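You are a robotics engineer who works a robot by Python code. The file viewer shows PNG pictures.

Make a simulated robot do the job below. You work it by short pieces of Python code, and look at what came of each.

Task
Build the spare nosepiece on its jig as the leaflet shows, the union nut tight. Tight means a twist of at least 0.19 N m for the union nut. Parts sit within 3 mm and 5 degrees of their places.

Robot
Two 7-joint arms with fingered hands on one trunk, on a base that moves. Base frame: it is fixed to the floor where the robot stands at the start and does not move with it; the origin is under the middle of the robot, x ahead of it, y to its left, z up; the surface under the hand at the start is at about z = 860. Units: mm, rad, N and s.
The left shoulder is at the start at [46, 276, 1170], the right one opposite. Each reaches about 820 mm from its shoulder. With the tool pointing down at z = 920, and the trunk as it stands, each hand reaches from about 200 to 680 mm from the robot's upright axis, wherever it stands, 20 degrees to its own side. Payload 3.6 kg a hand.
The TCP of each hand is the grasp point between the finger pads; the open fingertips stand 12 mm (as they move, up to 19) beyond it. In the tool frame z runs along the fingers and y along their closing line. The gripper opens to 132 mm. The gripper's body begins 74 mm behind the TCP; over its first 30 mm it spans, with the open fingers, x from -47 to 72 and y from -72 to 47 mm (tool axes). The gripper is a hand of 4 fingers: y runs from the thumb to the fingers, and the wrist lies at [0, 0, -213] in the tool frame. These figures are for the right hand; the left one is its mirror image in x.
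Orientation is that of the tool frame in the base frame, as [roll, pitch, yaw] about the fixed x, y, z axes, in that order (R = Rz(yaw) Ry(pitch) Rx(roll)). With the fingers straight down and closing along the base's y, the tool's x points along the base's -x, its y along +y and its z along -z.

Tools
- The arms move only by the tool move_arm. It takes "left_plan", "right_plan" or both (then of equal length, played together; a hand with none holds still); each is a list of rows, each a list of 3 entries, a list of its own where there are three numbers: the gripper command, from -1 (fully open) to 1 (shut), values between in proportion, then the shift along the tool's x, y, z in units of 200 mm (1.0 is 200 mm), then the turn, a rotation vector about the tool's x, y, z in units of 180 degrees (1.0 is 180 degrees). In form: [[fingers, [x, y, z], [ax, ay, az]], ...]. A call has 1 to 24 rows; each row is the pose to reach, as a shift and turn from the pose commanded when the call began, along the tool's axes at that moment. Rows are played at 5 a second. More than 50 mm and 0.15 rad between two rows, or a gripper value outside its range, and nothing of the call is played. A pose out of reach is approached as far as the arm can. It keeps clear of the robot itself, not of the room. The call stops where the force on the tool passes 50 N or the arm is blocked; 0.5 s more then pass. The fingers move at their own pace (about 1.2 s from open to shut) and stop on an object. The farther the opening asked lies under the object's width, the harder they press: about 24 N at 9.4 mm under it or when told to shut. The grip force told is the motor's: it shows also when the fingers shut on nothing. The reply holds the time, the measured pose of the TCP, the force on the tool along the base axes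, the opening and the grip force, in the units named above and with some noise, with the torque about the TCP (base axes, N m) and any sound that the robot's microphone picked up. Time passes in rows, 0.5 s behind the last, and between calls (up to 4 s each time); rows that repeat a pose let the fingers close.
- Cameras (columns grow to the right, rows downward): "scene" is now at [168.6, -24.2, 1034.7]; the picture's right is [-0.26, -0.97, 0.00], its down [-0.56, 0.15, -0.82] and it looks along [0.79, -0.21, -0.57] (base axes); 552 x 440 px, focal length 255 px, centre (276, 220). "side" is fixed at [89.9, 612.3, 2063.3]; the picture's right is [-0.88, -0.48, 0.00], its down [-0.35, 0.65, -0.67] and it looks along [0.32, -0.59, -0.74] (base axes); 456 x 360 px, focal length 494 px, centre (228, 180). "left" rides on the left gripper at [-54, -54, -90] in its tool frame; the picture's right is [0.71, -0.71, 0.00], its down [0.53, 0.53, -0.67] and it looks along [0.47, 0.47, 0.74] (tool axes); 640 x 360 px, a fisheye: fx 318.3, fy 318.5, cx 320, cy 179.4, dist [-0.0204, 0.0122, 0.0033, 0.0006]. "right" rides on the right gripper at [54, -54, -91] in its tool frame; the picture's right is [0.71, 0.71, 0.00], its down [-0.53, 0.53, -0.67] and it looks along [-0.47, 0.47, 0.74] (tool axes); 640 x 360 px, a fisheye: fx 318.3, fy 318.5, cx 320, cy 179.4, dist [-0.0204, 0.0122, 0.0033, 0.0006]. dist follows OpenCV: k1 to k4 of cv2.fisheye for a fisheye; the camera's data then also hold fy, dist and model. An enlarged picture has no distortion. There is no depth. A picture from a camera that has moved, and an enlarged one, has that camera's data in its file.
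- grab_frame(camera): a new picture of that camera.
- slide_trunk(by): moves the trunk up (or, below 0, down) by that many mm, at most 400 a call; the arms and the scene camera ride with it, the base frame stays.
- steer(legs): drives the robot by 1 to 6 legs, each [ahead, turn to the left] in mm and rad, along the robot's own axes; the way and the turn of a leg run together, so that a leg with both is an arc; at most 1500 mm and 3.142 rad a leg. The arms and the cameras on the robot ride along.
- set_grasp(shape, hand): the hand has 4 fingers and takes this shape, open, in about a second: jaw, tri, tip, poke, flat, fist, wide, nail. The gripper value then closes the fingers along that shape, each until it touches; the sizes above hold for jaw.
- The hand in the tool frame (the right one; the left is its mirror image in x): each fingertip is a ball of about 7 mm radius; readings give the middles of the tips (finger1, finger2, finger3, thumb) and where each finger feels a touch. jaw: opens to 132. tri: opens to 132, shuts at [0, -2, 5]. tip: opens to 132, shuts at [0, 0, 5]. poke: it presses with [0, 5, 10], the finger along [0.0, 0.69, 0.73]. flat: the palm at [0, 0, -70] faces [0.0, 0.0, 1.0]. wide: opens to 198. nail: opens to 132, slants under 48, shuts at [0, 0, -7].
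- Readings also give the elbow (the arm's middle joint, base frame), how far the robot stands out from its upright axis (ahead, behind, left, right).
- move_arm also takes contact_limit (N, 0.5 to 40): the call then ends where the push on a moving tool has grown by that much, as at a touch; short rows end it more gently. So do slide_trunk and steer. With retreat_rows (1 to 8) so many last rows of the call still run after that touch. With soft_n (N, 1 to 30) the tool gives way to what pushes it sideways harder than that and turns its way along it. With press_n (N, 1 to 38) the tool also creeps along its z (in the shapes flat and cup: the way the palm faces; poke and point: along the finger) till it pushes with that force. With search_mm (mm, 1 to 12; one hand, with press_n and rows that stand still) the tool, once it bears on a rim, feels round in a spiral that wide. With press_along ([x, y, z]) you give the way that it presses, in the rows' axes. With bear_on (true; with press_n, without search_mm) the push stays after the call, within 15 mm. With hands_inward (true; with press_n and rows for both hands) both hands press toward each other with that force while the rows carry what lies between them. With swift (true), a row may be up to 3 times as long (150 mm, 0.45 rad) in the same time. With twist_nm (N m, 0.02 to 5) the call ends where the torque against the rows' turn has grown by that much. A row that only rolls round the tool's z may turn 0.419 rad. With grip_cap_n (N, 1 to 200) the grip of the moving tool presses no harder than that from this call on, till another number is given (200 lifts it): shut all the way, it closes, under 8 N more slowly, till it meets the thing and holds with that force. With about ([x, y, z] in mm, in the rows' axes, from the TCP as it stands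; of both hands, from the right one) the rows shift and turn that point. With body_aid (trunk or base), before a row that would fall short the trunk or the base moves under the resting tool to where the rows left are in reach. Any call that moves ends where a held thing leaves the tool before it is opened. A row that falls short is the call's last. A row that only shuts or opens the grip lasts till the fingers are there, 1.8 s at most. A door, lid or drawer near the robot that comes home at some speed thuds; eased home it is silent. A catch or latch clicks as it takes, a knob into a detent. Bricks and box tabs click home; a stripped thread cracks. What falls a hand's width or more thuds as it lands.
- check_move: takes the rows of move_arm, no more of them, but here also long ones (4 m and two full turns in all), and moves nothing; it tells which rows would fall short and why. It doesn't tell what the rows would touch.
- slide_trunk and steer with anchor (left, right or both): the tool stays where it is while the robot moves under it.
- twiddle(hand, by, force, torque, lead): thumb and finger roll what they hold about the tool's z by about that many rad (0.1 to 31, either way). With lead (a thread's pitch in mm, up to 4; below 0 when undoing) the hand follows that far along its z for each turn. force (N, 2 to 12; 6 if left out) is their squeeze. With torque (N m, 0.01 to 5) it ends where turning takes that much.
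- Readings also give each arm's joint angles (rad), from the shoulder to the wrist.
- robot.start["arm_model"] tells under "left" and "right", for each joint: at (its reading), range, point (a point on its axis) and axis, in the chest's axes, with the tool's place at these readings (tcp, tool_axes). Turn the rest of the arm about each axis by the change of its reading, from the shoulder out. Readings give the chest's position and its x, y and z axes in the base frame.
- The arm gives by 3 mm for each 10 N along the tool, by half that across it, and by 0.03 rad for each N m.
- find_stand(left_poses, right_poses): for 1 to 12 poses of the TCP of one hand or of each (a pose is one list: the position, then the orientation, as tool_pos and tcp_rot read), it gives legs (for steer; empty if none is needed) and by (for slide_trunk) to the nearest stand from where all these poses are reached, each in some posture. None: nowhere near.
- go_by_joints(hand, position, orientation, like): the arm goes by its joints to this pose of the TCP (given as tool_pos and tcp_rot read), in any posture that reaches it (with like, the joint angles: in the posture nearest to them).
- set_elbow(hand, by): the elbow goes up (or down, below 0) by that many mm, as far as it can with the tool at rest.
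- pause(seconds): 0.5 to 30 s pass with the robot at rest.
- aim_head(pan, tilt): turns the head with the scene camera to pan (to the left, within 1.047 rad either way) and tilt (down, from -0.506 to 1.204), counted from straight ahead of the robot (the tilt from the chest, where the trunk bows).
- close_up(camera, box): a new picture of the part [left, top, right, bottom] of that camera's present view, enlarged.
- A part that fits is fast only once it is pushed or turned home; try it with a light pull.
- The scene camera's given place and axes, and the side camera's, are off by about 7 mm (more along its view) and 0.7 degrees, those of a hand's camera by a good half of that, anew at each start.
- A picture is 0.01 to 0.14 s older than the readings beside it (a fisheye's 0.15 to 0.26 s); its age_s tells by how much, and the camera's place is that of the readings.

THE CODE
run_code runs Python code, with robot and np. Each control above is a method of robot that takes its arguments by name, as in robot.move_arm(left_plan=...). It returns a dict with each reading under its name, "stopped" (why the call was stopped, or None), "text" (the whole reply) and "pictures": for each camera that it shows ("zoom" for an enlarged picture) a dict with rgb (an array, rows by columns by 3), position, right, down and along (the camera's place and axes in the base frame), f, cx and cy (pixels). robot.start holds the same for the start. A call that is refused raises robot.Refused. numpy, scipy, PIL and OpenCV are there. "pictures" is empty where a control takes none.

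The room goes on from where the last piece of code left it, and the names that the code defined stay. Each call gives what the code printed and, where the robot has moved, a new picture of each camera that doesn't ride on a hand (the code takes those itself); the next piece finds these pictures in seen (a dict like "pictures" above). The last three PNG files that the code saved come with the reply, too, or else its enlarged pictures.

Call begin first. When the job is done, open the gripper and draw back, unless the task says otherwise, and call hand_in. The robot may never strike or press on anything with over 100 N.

Request:
begin()

```text
The code runs in /workdir/runs/start0.
time: 0.0
left_tool_pos: [454.4, 152.9, 1169.8]
left_tcp_rot: [3.141, 0.0, 3.14]
left_contact_force: [0.2, 0.0, -0.3]
left_torque: [0.0, 0.01, -0.01]
left_grip_width: 131.7
left_grasp_force: 0.0
left_shape: jaw
left_fingertips: [[-72.8, -0.2, 4.6], [-0.2, 72.0, 4.6], [73.4, 0.3, 5.0], [-0.4, -73.3, 5.3]]
left_joint angles: [1.731, 0.81, -0.946, 1.522, -1.314, 1.988, -0.393]
left_elbow: [327.2, 381.5, 1263.7]
right_tool_pos: [518.7, -300.8, 1148.4]
right_tcp_rot: [3.141, -0.002, 3.141]
right_contact_force: [-0.3, -0.2, -0.3]
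right_torque: [-0.03, -0.01, -0.04]
right_grip_width: 132.1
right_grasp_force: 0.1
right_shape: jaw
right_fingertips: [[71.3, 0.5, 5.0], [0.4, 72.5, 4.8], [-72.4, 0.2, 5.5], [0.2, -72.6, 5.5]]
right_joint angles: [1.831, 1.094, -1.368, 1.325, -1.237, 1.794, 2.22]
right_elbow: [279.1, -447.6, 1292.1]
trunk travel left (down, up): [-425.0, 251.0]
robot x, y, heading: [2.3, -1.4, -0.002]
stands out: [599.0, 253.0, 456.0, 519.0]
chest position: [7.8, -0.2, 1147.3]
chest axes: [[0.9996, 0.0001, -0.0296], [-0.0001, 1.0, 0.0], [0.0296, 0.0, 0.9996]]
head pan, tilt: [-0.258, 0.611]
at 0 s; pictures: scene, side
```

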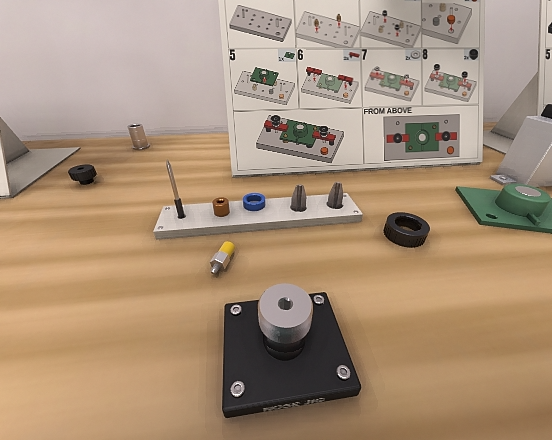

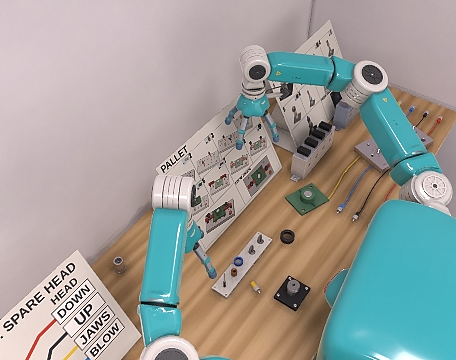

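```python
from PIL import Image
import cv2
def save(p,name,scale=1):
    im=Image.fromarray(p['rgb'] if isinstance(p,dict) else p)
    if scale!=1: im=im.resize((int(im.width*scale),int(im.height*scale)),Image.LANCZOS)
    im.save(name)
print(robot.start.keys())
print(robot.start['arm_model'])
r=robot.aim_head(pan=-0.9,tilt=0.3); print(r['text']); save(r['pictures']['scene'],'a.png',2)
r=robot.aim_head(pan=0.7,tilt=0.3); save(r['pictures']['scene'],'b.png',2)
r=robot.aim_head(pan=-0.2,tilt=0.2); save(r['pictures']['scene'],'c.png',2)
```

```text
dict_keys(['stopped', 'text', 'time', 'left_tool_pos', 'left_tcp_rot', 'left_contact_force', 'left_torque', 'left_grip_width', 'left_grasp_force', 'left_shape', 'left_fingertips', 'left_joint angles', 'left_elbow', 'right_tool_pos', 'right_tcp_rot', 'right_contact_force', 'right_torque', 'right_grip_width', 'right_grasp_force', 'right_shape', 'right_fingertips', 'right_joint angles', 'right_elbow', 'trunk travel left (down, up)', 'robot x, y, heading', 'stands out', 'chest position', 'chest axes', 'head pan, tilt', 'pictures', 'arm_model'])
{'left': {'at': [1.73067, 0.80931, -0.94527, 1.5228, -1.31441, 1.9888, -0.39322], 'range': [[-1.15192, 2.96706], [-0.40143, 2.56563], [-2.56563, 2.56563], [0.03491, 2.51327], [-2.86234, 2.86234], [-2.00713, 2.00713], [-3.00197, 3.00197]], 'point': [[18.8, 214.6, 1.5], [38.6, 275.7, 23.8], [119.3, 315.5, 49.8], [316.1, 383.0, 122.2], [371.9, 318.8, 168.1], [438.0, 153.5, 249.6], [439.7, 153.5, 194.6]], 'axis': [[0.0003, -0.9553, -0.2955], [-0.1601, -0.2917, 0.943], [-0.8617, -0.4248, -0.2777], [0.4118, -0.2653, -0.8718], [-0.3377, 0.8442, -0.4164], [0.9232, 0.3833, 0.0284], [-0.0307, -0.0001, 0.9995]], 'slides': [False, False, False, False, False, False, False], 'tcp': [444.6, 153.5, 36.8], 'tool_axes':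 [[-0.9995, -0.0001, -0.0307], [-0.0001, 1.0, 0.0001], [0.0307, 0.0001, -0.9995]]}, 'right': {'at': [1.8312, 1.0945, -1.36799, 1.32401, -1.23726, 1.7942, 2.22058], 'range': [[-1.15192, 2.96706], [-0.40143, 2.56563], [-2.56563, 2.56563], [0.03491, 2.51327], [-2.86234, 2.86234], [-2.00713, 2.00713], [-3.00197, 3.00197]], 'point': [[18.8, -214.6, 1.5], [38.2, -275.1, 25.7], [101.5, -333.9, 61.6], [267.5, -448.8, 150.0], [353.1, -417.7, 182.2], [503.9, -302.2, 230.2], [505.5, -302.2, 175.2]], 'axis': [[-0.0003, -0.9553, 0.2955], [0.2584, -0.2856, -0.9229], [0.6767, -0.6283, 0.3839], [-0.3919, 0.134, 0.9102], [0.7698, 0.5896, 0.2446], [-0.6044, 0.7965, -0.0178], [0.0298, 0.0002, -0.9996]], 'slides': [False, False, False, False, False, False, False], 'tcp': [510.2, -302.2, 17.4], 'tool_axes': [[-0.9996, 0.0004, -0.0298], [0.0004, 1.0, 0.0002], [0.0298, 0.0002, -0.9996]]}}
time: 1.4
left_tool_pos: [454.5, 152.5, 1169.9]
left_tcp_rot: [3.141, 0.0, 3.14]
left_contact_force: [0.3, -0.4, -0.4]
left_torque: [-0.01, 0.03, 0.01]
left_grip_width: 131.7
left_grasp_force: 0.0
left_shape: jaw
left_fingertips: [[-72.8, -0.2, 4.6], [-0.2, 72.0, 4.6], [73.4, 0.3, 5.0], [-0.4, -73.3, 5.3]]
left_joint angles: [1.731, 0.808, -0.946, 1.52, -1.314, 1.99, -0.394]
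left_elbow: [327.2, 381.5, 1263.7]
right_tool_pos: [518.6, -301.1, 1148.4]
right_tcp_rot: [3.141, -0.002, 3.141]
right_contact_force: [0.1, -0.1, -0.2]
right_torque: [0.0, -0.01, 0.01]
right_grip_width: 132.1
right_grasp_force: 0.1
right_shape: jaw
right_fingertips: [[71.3, 0.5, 5.0], [0.4, 72.5, 4.8], [-72.4, 0.2, 5.5], [0.2, -72.6, 5.5]]
right_joint angles: [1.831, 1.094, -1.368, 1.323, -1.237, 1.794, 2.22]
right_elbow: [279.1, -447.6, 1292.1]
trunk travel left (down, up): [-425.0, 251.0]
robot x, y, heading: [2.3, -1.4, -0.002]
stands out: [599.0, 253.0, 455.0, 519.0]
chest position: [7.8, -0.2, 1147.3]
chest axes: [[0.9996, 0.0001, -0.0296], [-0.0001, 1.0, 0.0], [0.0296, 0.0, 0.9996]]
head pan, tilt: [-0.901, 0.302]
Traceback (most recent call last):
  File "code1", line 10, in <module>
    r=robot.aim_head(pan=-0.9,tilt=0.3); print(r['text']); save(r['pictures']['scene'],'a.png',2)
                                                                ~~~~~~~~~~~~~^^^^^^^^^
KeyError: 'scene'
at 1 s; pictures: scene, side
```

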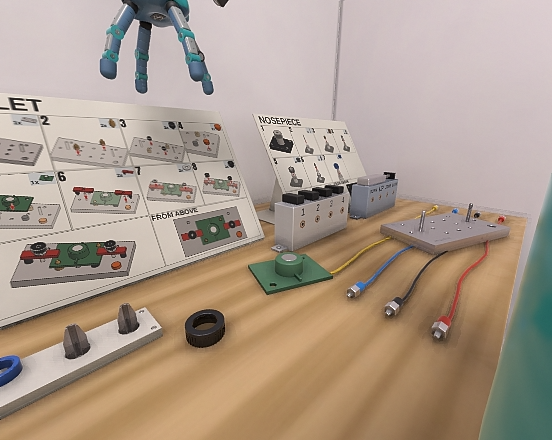

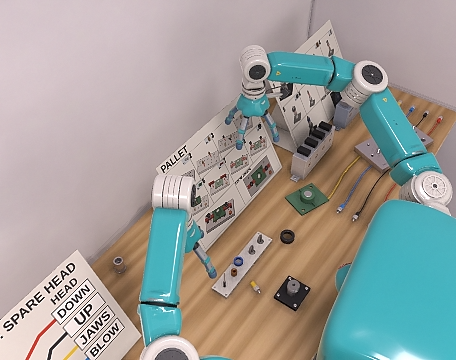

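```python
r=robot.close_up(camera='scene',box=[245,105,375,209]); print(r['text']); print(r['pictures'].keys()); save(r['pictures']['zoom'],'a.png',1)
print({k:v for k,v in r['pictures']['zoom'].items() if k!='rgb'}, r['pictures']['zoom']['rgb'].shape)
r=robot.grab_frame(camera='right'); save(r['pictures']['right'],'b.png',1.5)
print({k:v for k,v in r['pictures']['right'].items() if k!='rgb'})
r=robot.grab_frame(camera='left'); save(r['pictures']['left'],'c.png',1.5)
```

```text
4.23 times; it has an f, cx and cy of its own
dict_keys(['zoom'])
{'position': array([ 139.9,  -79.2, 1065.4]), 'right': array([-0.7831, -0.6219,  0.0008]), 'down': array([-0.1854,  0.2323, -0.9548]), 'along': array([ 0.5936, -0.7479, -0.2972]), 'f': 1078.2, 'cx': 132.2, 'cy': 486.5, 'age_s': 0.039} (440, 552, 3)
{'position': array([ 464.2, -356.9, 1239.5]), 'right': array([-0.7069,  0.7073,  0.0025]), 'down': array([0.5282, 0.5254, 0.6671]), 'along': array([ 0.4706,  0.4728, -0.745 ]), 'f': 318.3, 'cx': 320.0, 'cy': 179.4, 'fy': 318.5, 'dist': array([-0.0204,  0.0122,  0.0033,  0.0006]), 'model': 'fisheye', 'age_s': 0.202}
at 1 s; pictures: a.png, b.png, c.png
```

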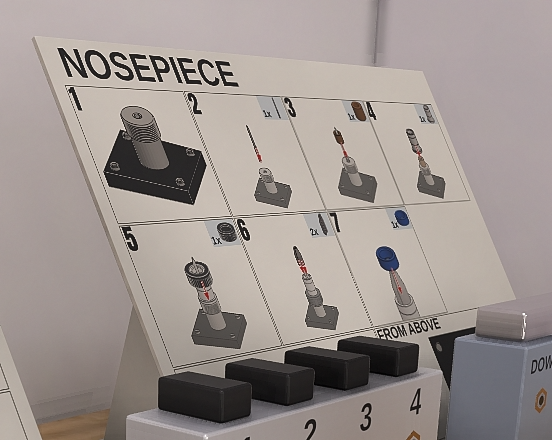

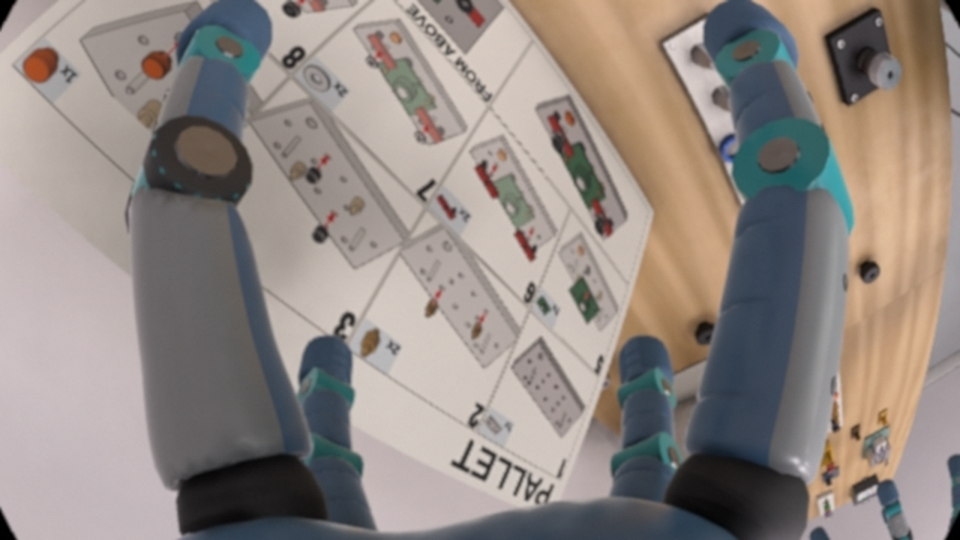

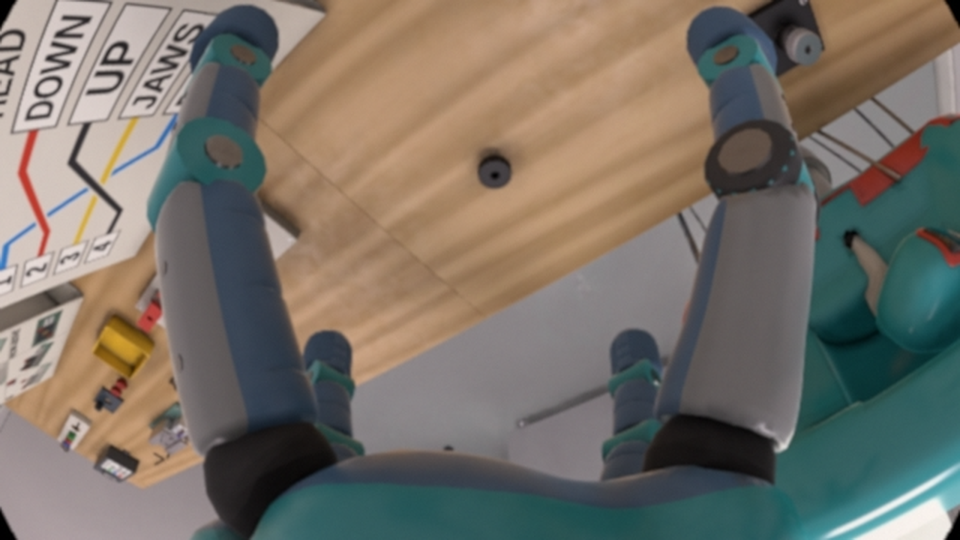

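```python
def zoom(cam,box,name=None,scale=1):
    r=robot.close_up(camera=cam,box=list(box))
    p=r['pictures']['zoom']
    if name: save(p,name,scale)
    return p
zoom('scene',[258,120,318,168],'a.png',2)
zoom('scene',[300,120,360,168],'b.png',2)
zoom('scene',[268,148,352,215],'c.png',2)
```

```text
at 1 s; pictures: a.png, b.png, c.png
```

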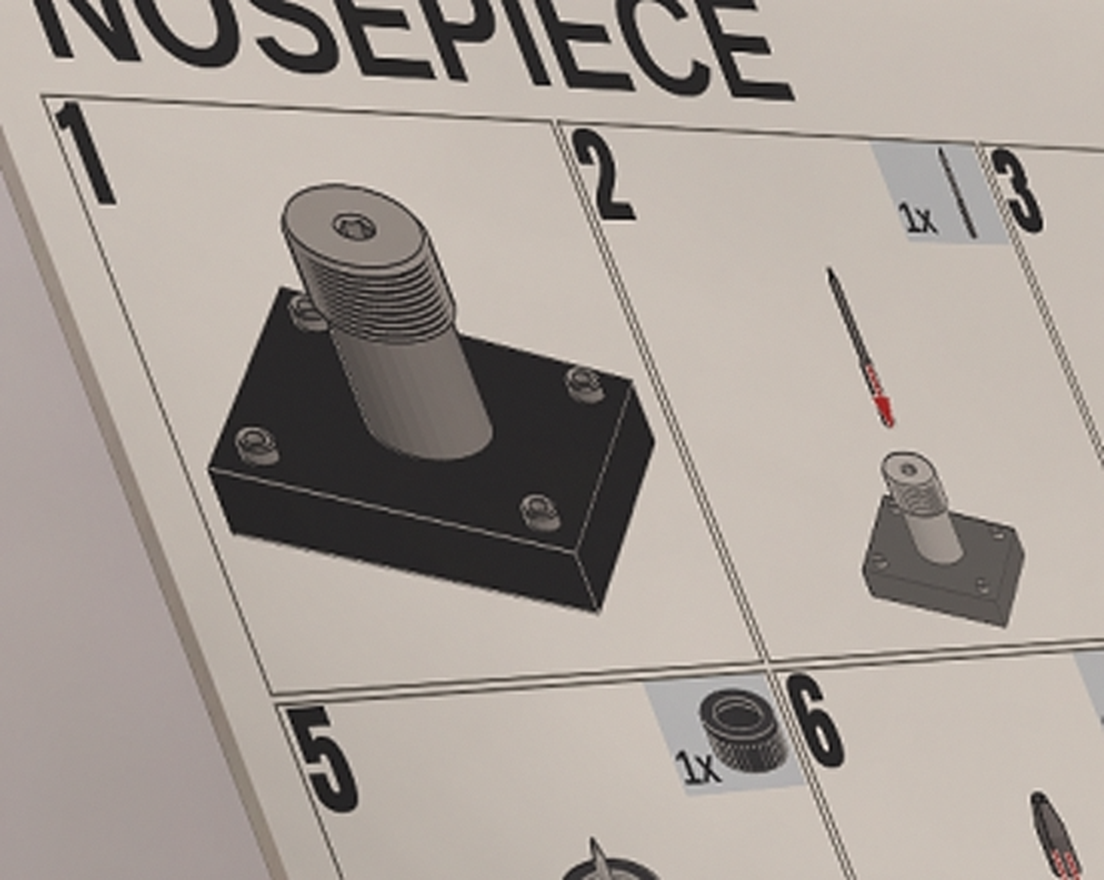

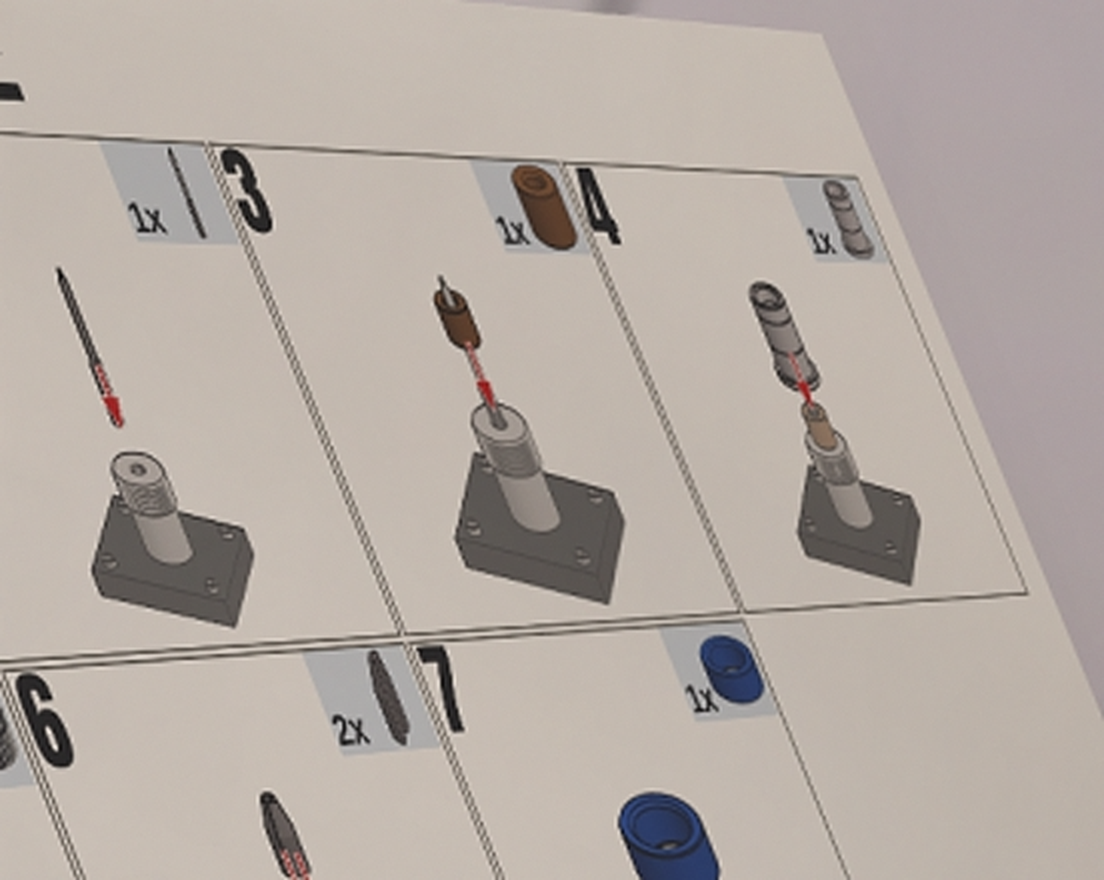

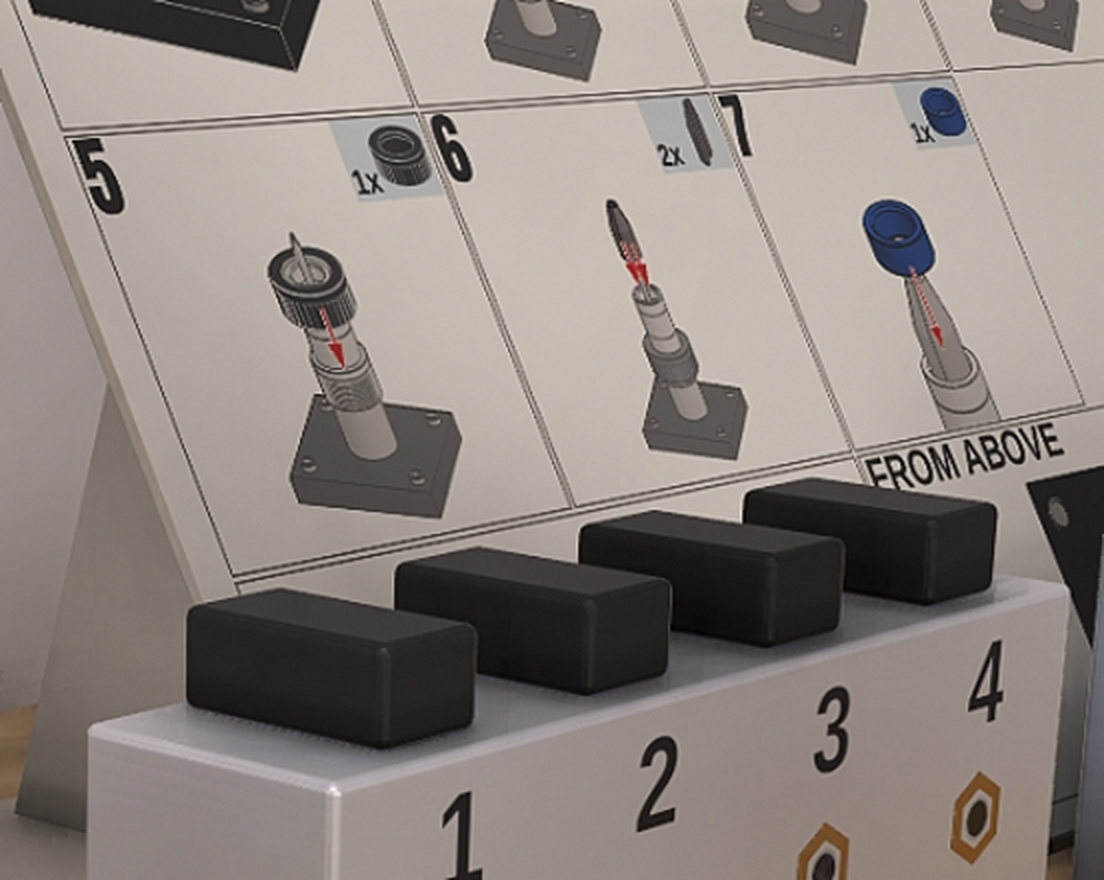

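```python
zoom('side',[270,20,370,150],'c.png',2)
r=robot.aim_head(pan=0.0,tilt=0.6)
r=robot.grab_frame(camera='scene'); S0=r['pictures']['scene']; save(S0,'a.png',2)
print({k:v for k,v in S0.items() if k!='rgb'})
zoom('side',[205,215,325,315],'b.png',2)
```

```text
{'position': array([1.7210e+02, 2.0000e-01, 1.0357e+03]), 'right': array([ 0.0017, -1.    ,  0.    ]), 'down': array([-0.5665, -0.001 , -0.824 ]), 'along': array([ 0.824 ,  0.0014, -0.5665]), 'f': 254.8, 'cx': 276.0, 'cy': 220.0, 'age_s': 0.046}
at 3 s; pictures: scene, side, c.png, a.png, b.png
```

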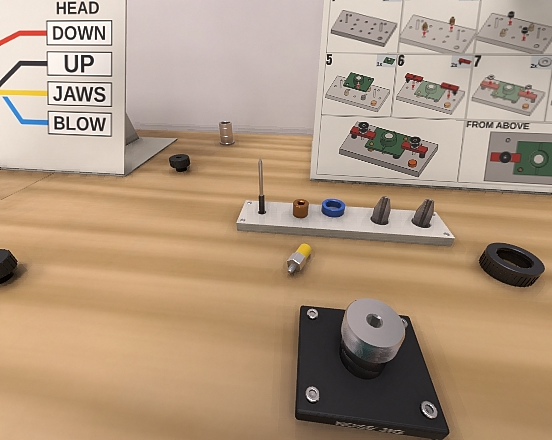

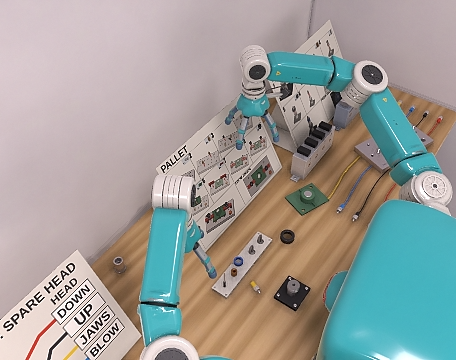

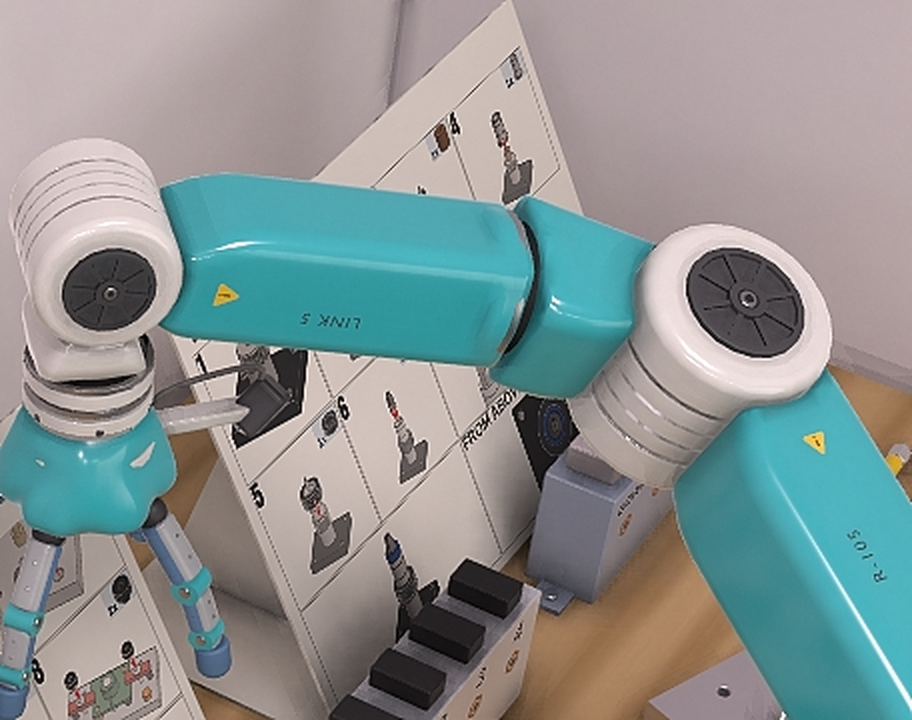

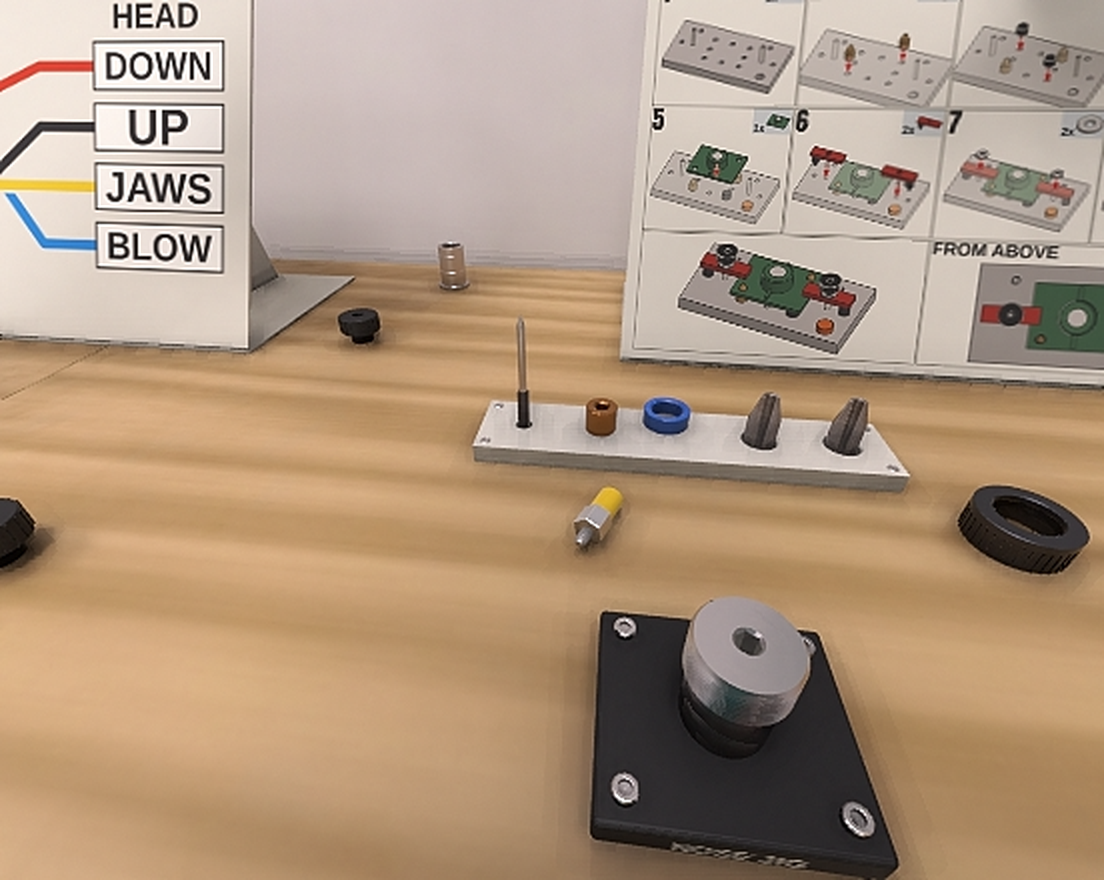

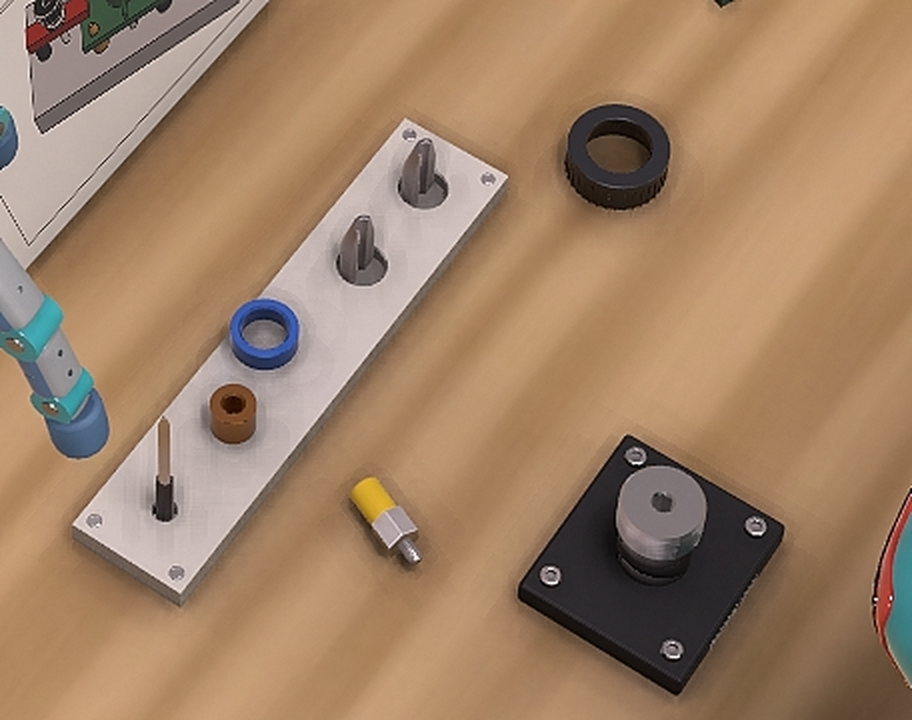

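```python
zoom('scene',[240,150,350,238],'a.png',2)
zoom('scene',[360,175,452,248],'b.png',2)
zoom('scene',[195,105,257,155],'c.png',2)
```

```text
at 3 s; pictures: a.png, b.png, c.png
```

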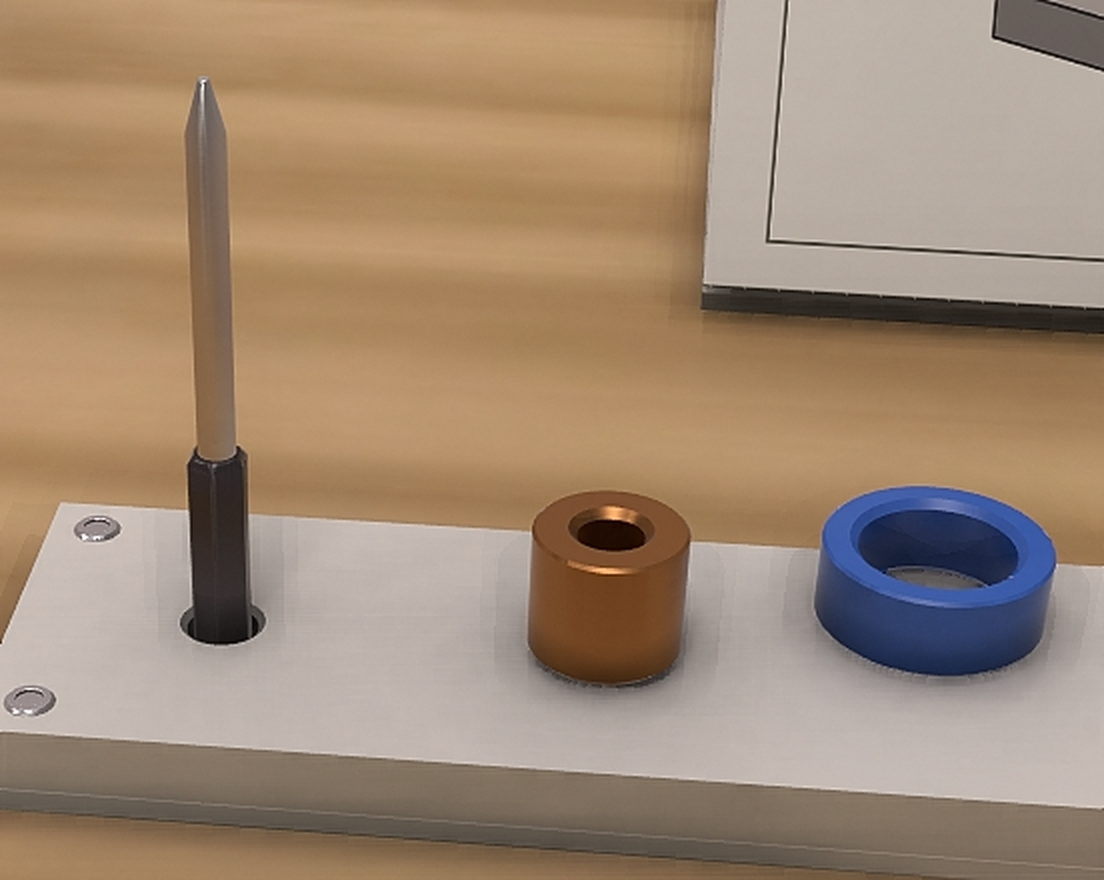

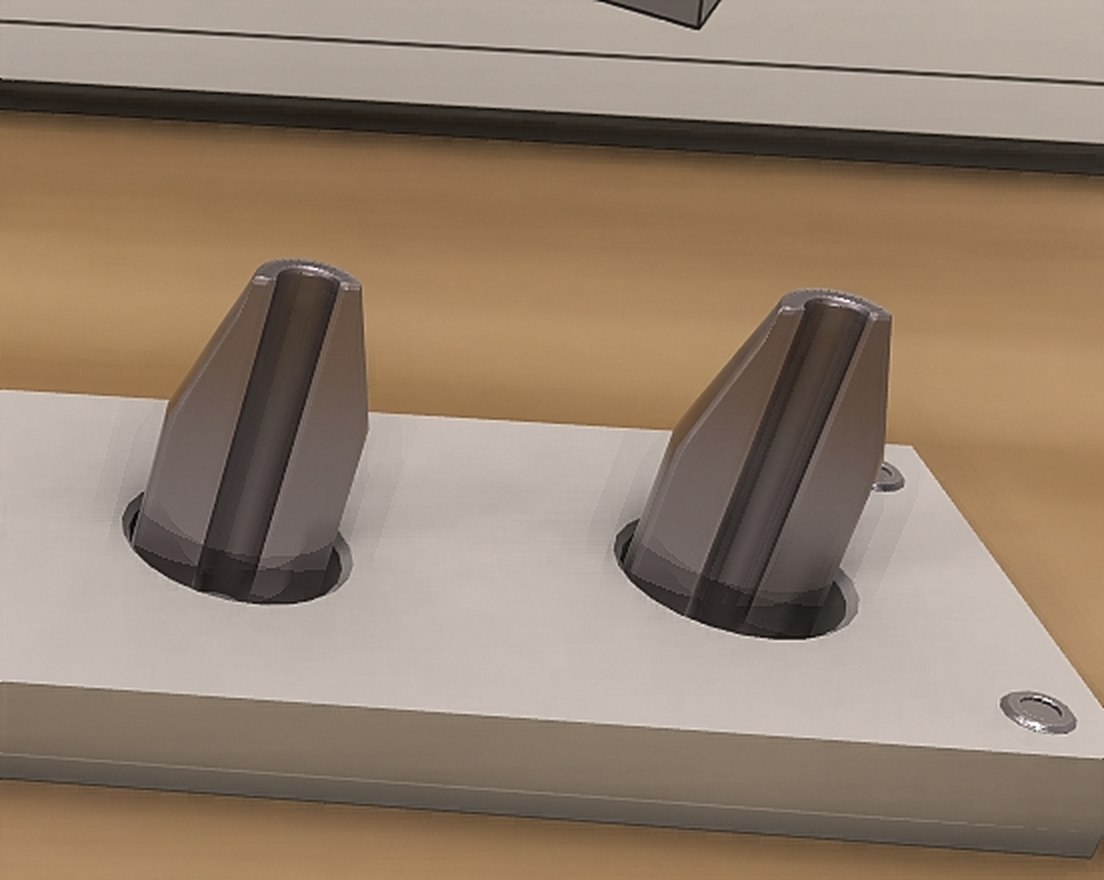

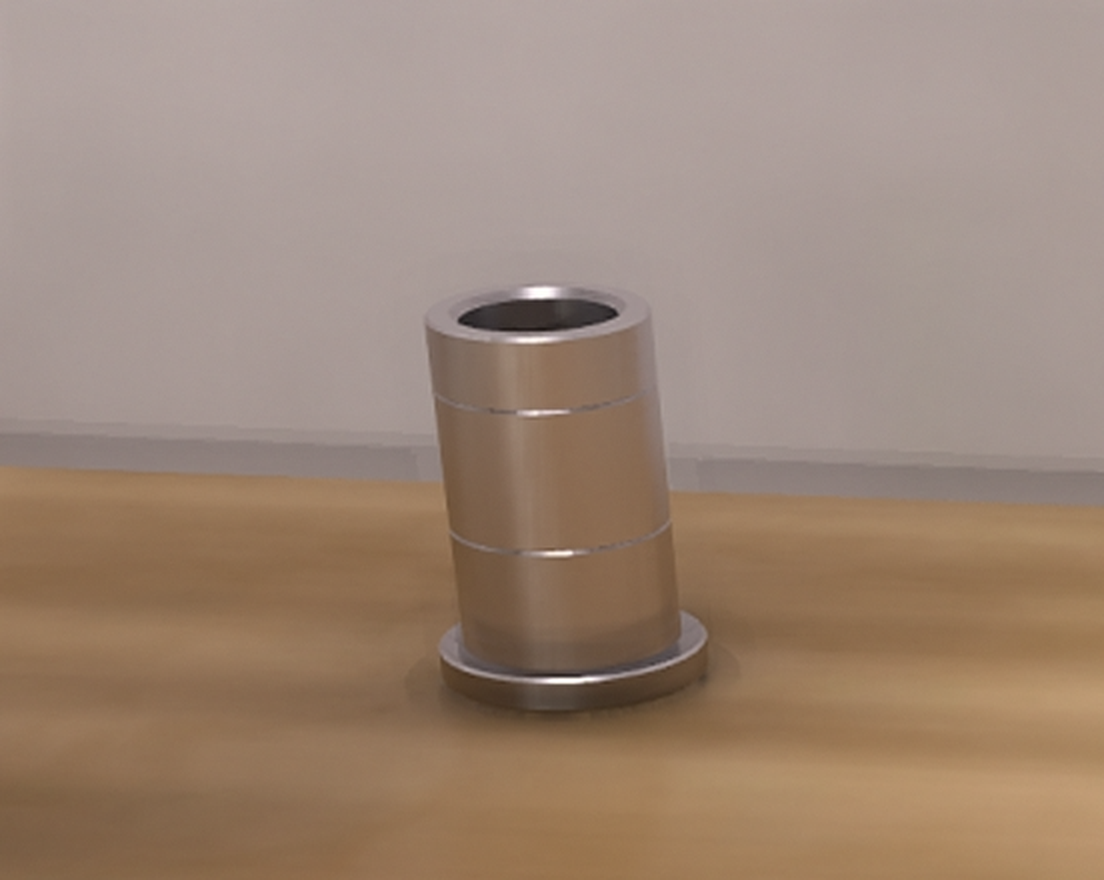

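```python
zoom('scene',[318,285,428,385],'a.png',2)
zoom('scene',[462,225,552,297],'b.png',2)
zoom('side',[95,240,145,290],'c.png',2)
```

```text
at 3 s; pictures: a.png, b.png, c.png
```

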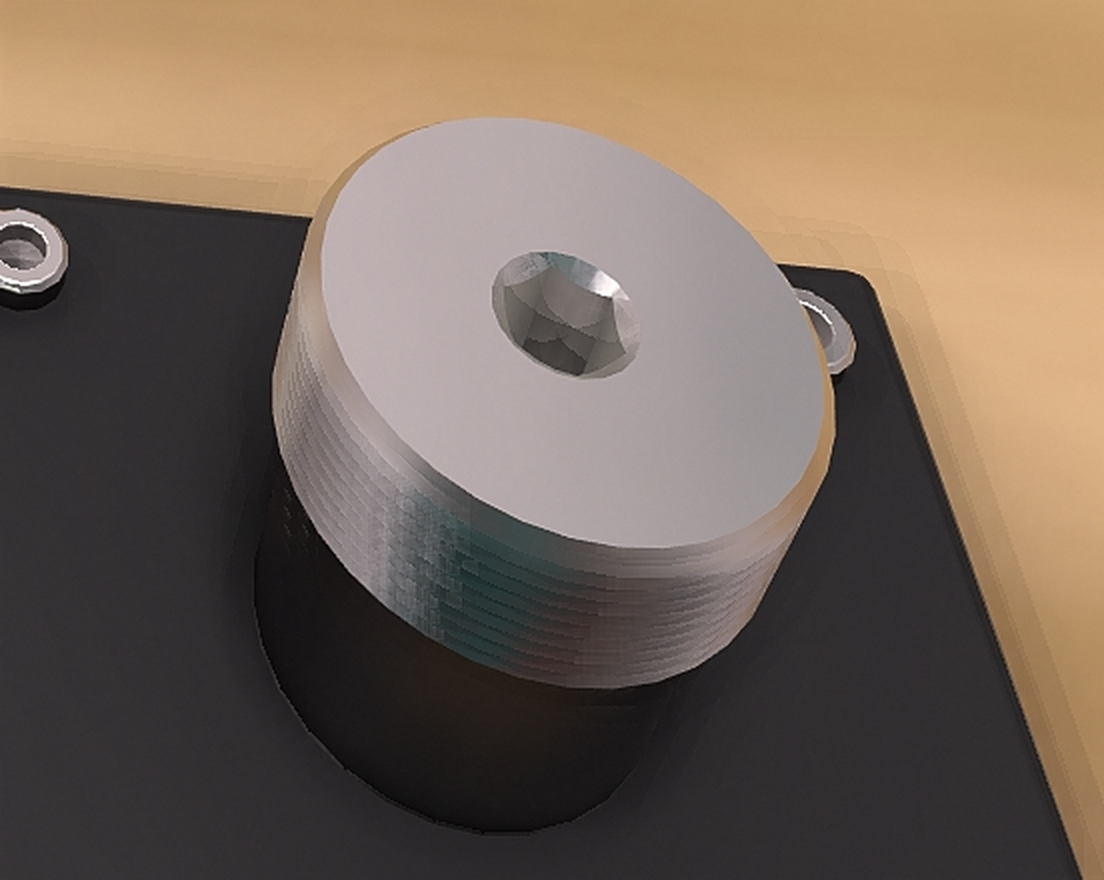

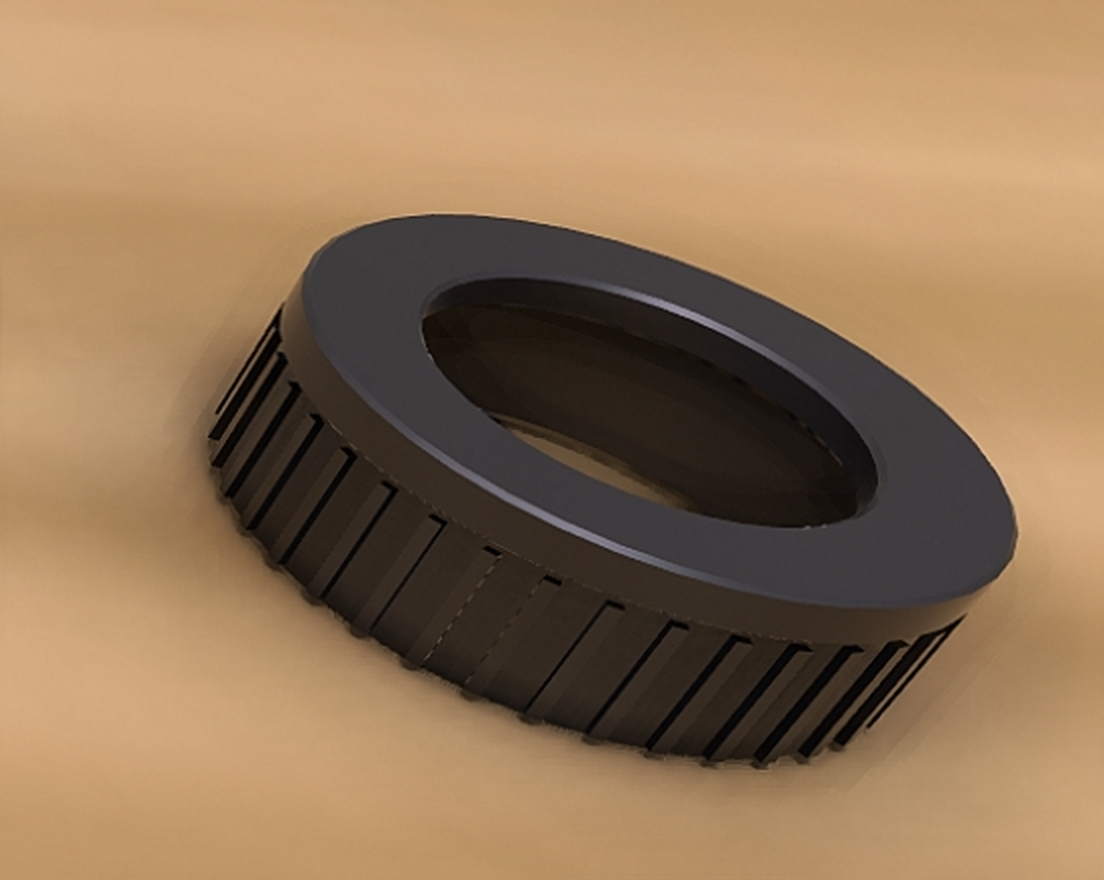

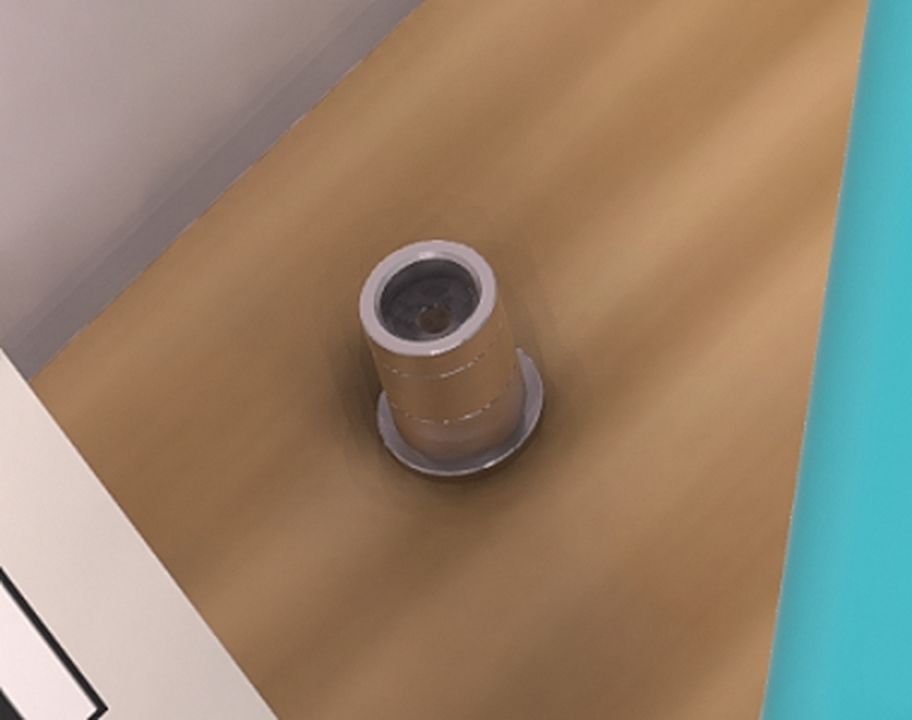

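```python
from scipy.spatial.transform import Rotation as Rot
np.set_printoptions(precision=2,suppress=True,linewidth=150)
def ray(p,u,v):
    if p.get('model')=='fisheye':
        K=np.array([[p['f'],0,p['cx']],[0,p['fy'],p['cy']],[0,0,1.]])
        xy=cv2.fisheye.undistortPoints(np.array([[[u,v]]],float),K,np.array(p['dist'],float))[0,0]
    else:
        xy=np.array([(u-p['cx'])/p['f'],(v-p['cy'])/p.get('fy',p['f'])])
    d=p['right']*xy[0]+p['down']*xy[1]+p['along']
    return np.array(p['position'],float),d/np.linalg.norm(d)
def onz(p,u,v,z):
    o,d=ray(p,u,v); return o+d*(z-o[2])/d[2]
def proj(p,X):
    X=np.asarray(X,float); d=X-p['position']
    c=np.stack([d@p['right'],d@p['down'],d@p['along']],-1)
    if p.get('model')=='fisheye':
        rr=np.hypot(c[...,0],c[...,1]); th=np.arctan2(rr,c[...,2]); k=p['dist']
        td=th*(1+k[0]*th**2+k[1]*th**4+k[2]*th**6+k[3]*th**8)
        return np.stack([p['cx']+p['f']*td*c[...,0]/rr,p['cy']+p['fy']*td*c[...,1]/rr],-1)
    return np.stack([p['cx']+p['f']*c[...,0]/c[...,2],p['cy']+p.get('fy',p['f'])*c[...,1]/c[...,2]],-1)
def tri(rays):
    A=np.zeros((3,3));b=np.zeros(3)
    for o,d in rays:
        M=np.eye(3)-np.outer(d,d);A+=M;b+=M@o
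    X=np.linalg.solve(A,b)
    return X,[float(np.linalg.norm(np.cross(X-o,d))) for o,d in rays]
A={}
A['bit']=zoom('scene',[240,150,350,238]); A['jaws']=zoom('scene',[360,175,452,248]);A['sleeve']=zoom('scene',[195,105,257,155])
A['jig']=zoom('scene',[318,285,428,385]);A['nut']=zoom('scene',[462,225,552,297]);A['side']=zoom('side',[205,215,325,315]);A['side_sl']=zoom('side',[95,240,145,290])
print('jig hole',tri([ray(A['jig'],565/2,314/2),ray(A['side'],662/2,502/2)]))
print('bit tip',tri([ray(A['bit'],203/2,78/2),ray(A['side'],164/2,417/2)]))
print('bush top',tri([ray(A['bit'],611/2,527/2),ray(A['side'],233/2,403/2)]))
print('ring top',tri([ray(A['bit'],938/2,545/2),ray(A['side'],264/2,328/2)]))
print('nut top',tri([ray(A['nut'],650/2,402/2),ray(A['side'],618/2,146/2)]))
print('sleeve top',tri([ray(A['sleeve'],538/2,312/2),ray(A['side_sl'],428/2,297/2)]))
r=robot.slide_trunk(by=200); print(r['text'])
r=robot.aim_head(pan=-0.9,tilt=0.55)
r=robot.grab_frame(camera='scene'); save(r['pictures']['scene'],'a.png',2)
```

```text
jig hole (array([258.23, -57.58, 911.14]), [3.7904315173678502, 3.790431517367946])
bit tip (array([426.58,  14.08, 941.29]), [3.6573773758076022, 3.6573773758076156])
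bush top (array([421.83, -30.82, 890.43]), [3.930529790184413, 3.9305297901843317])
ring top (array([429.71, -70.4 , 883.07]), [3.926810691248939, 3.926810691248878])
nut top (array([ 348.52, -226.32,  871.41]), [2.6332414745095765, 2.633241474509412])
sleeve top (array([712.19, 101.33, 907.05]), [3.827559062406033, 3.8275590624059017])
time: 6.0
left_tool_pos: [453.7, 153.5, 1368.7]
left_tcp_rot: [3.141, -0.002, 3.14]
left_contact_force: [-0.1, -0.9, 0.0]
left_torque: [0.05, 0.02, 0.0]
left_grip_width: 131.7
left_grasp_force: 0.0
left_shape: jaw
left_fingertips: [[-72.8, -0.2, 4.6], [-0.2, 72.0, 4.6], [73.4, 0.3, 5.0], [-0.4, -73.3, 5.3]]
left_joint angles: [1.702, 0.789, -0.942, 1.494, -1.33, 1.993, -0.414]
left_elbow: [321.2, 382.4, 1460.2]
right_tool_pos: [519.6, -303.0, 1346.9]
right_tcp_rot: [3.141, -0.002, 3.141]
right_contact_force: [-0.4, -0.5, 1.2]
right_torque: [0.0, 0.01, 0.02]
right_grip_width: 132.1
right_grasp_force: 0.1
right_shape: jaw
right_fingertips: [[71.3, 0.5, 5.0], [0.4, 72.5, 4.8], [-72.4, 0.2, 5.5], [0.2, -72.6, 5.5]]
right_joint angles: [1.723, 1.047, -1.222, 1.283, -1.323, 1.866, 2.222]
right_elbow: [283.7, -443.8, 1475.5]
trunk travel left (down, up): [-625.0, 51.0]
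robot x, y, heading: [2.3, -1.4, -0.002]
stands out: [600.0, 253.0, 453.0, 511.0]
chest position: [2.4, -0.0, 1347.3]
chest axes: [[1.0, 0.0001, -0.002], [-0.0001, 1.0, 0.0], [0.002, 0.0, 1.0]]
head pan, tilt: [0.002, 0.602]
at 8 s; pictures: scene, side, a.png
```

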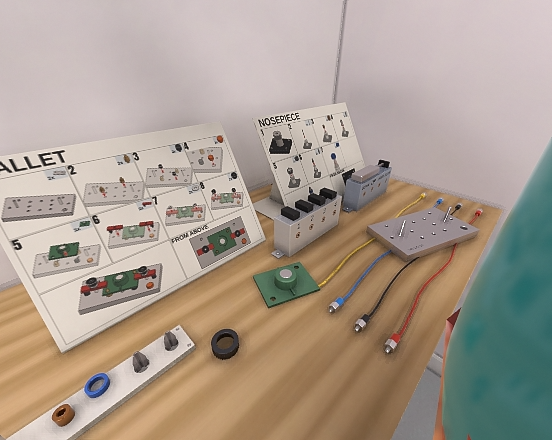

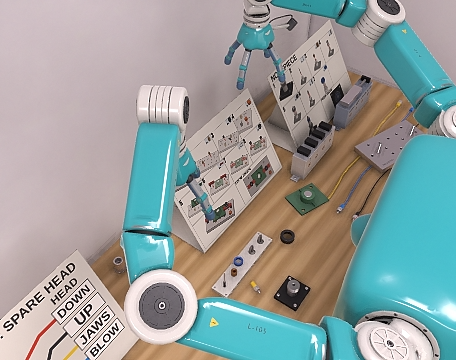

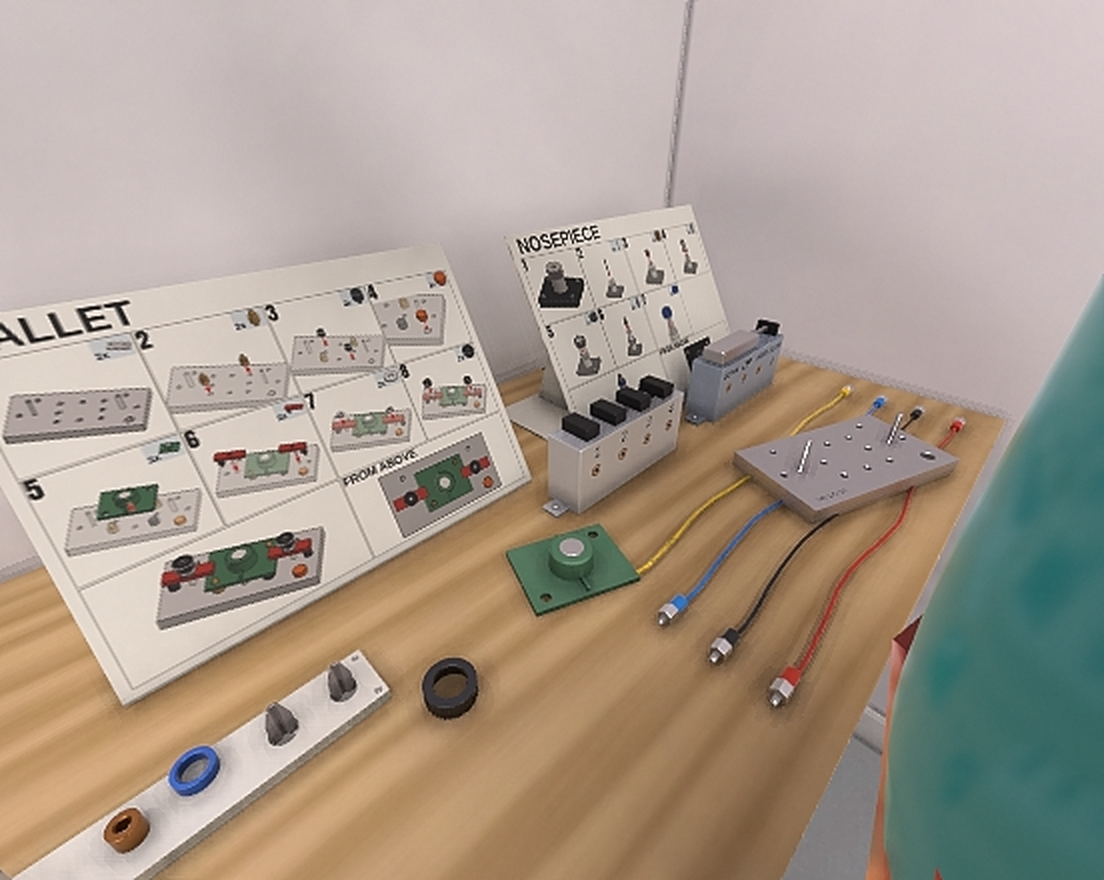

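```python
zoom('side',[285,80,355,140],'a.png',2)
zoom('scene',[275,148,345,204],'b.png',2)
zoom('scene',[310,140,370,188],'c.png',2)
```

```text
at 8 s; pictures: a.png, b.png, c.png
```

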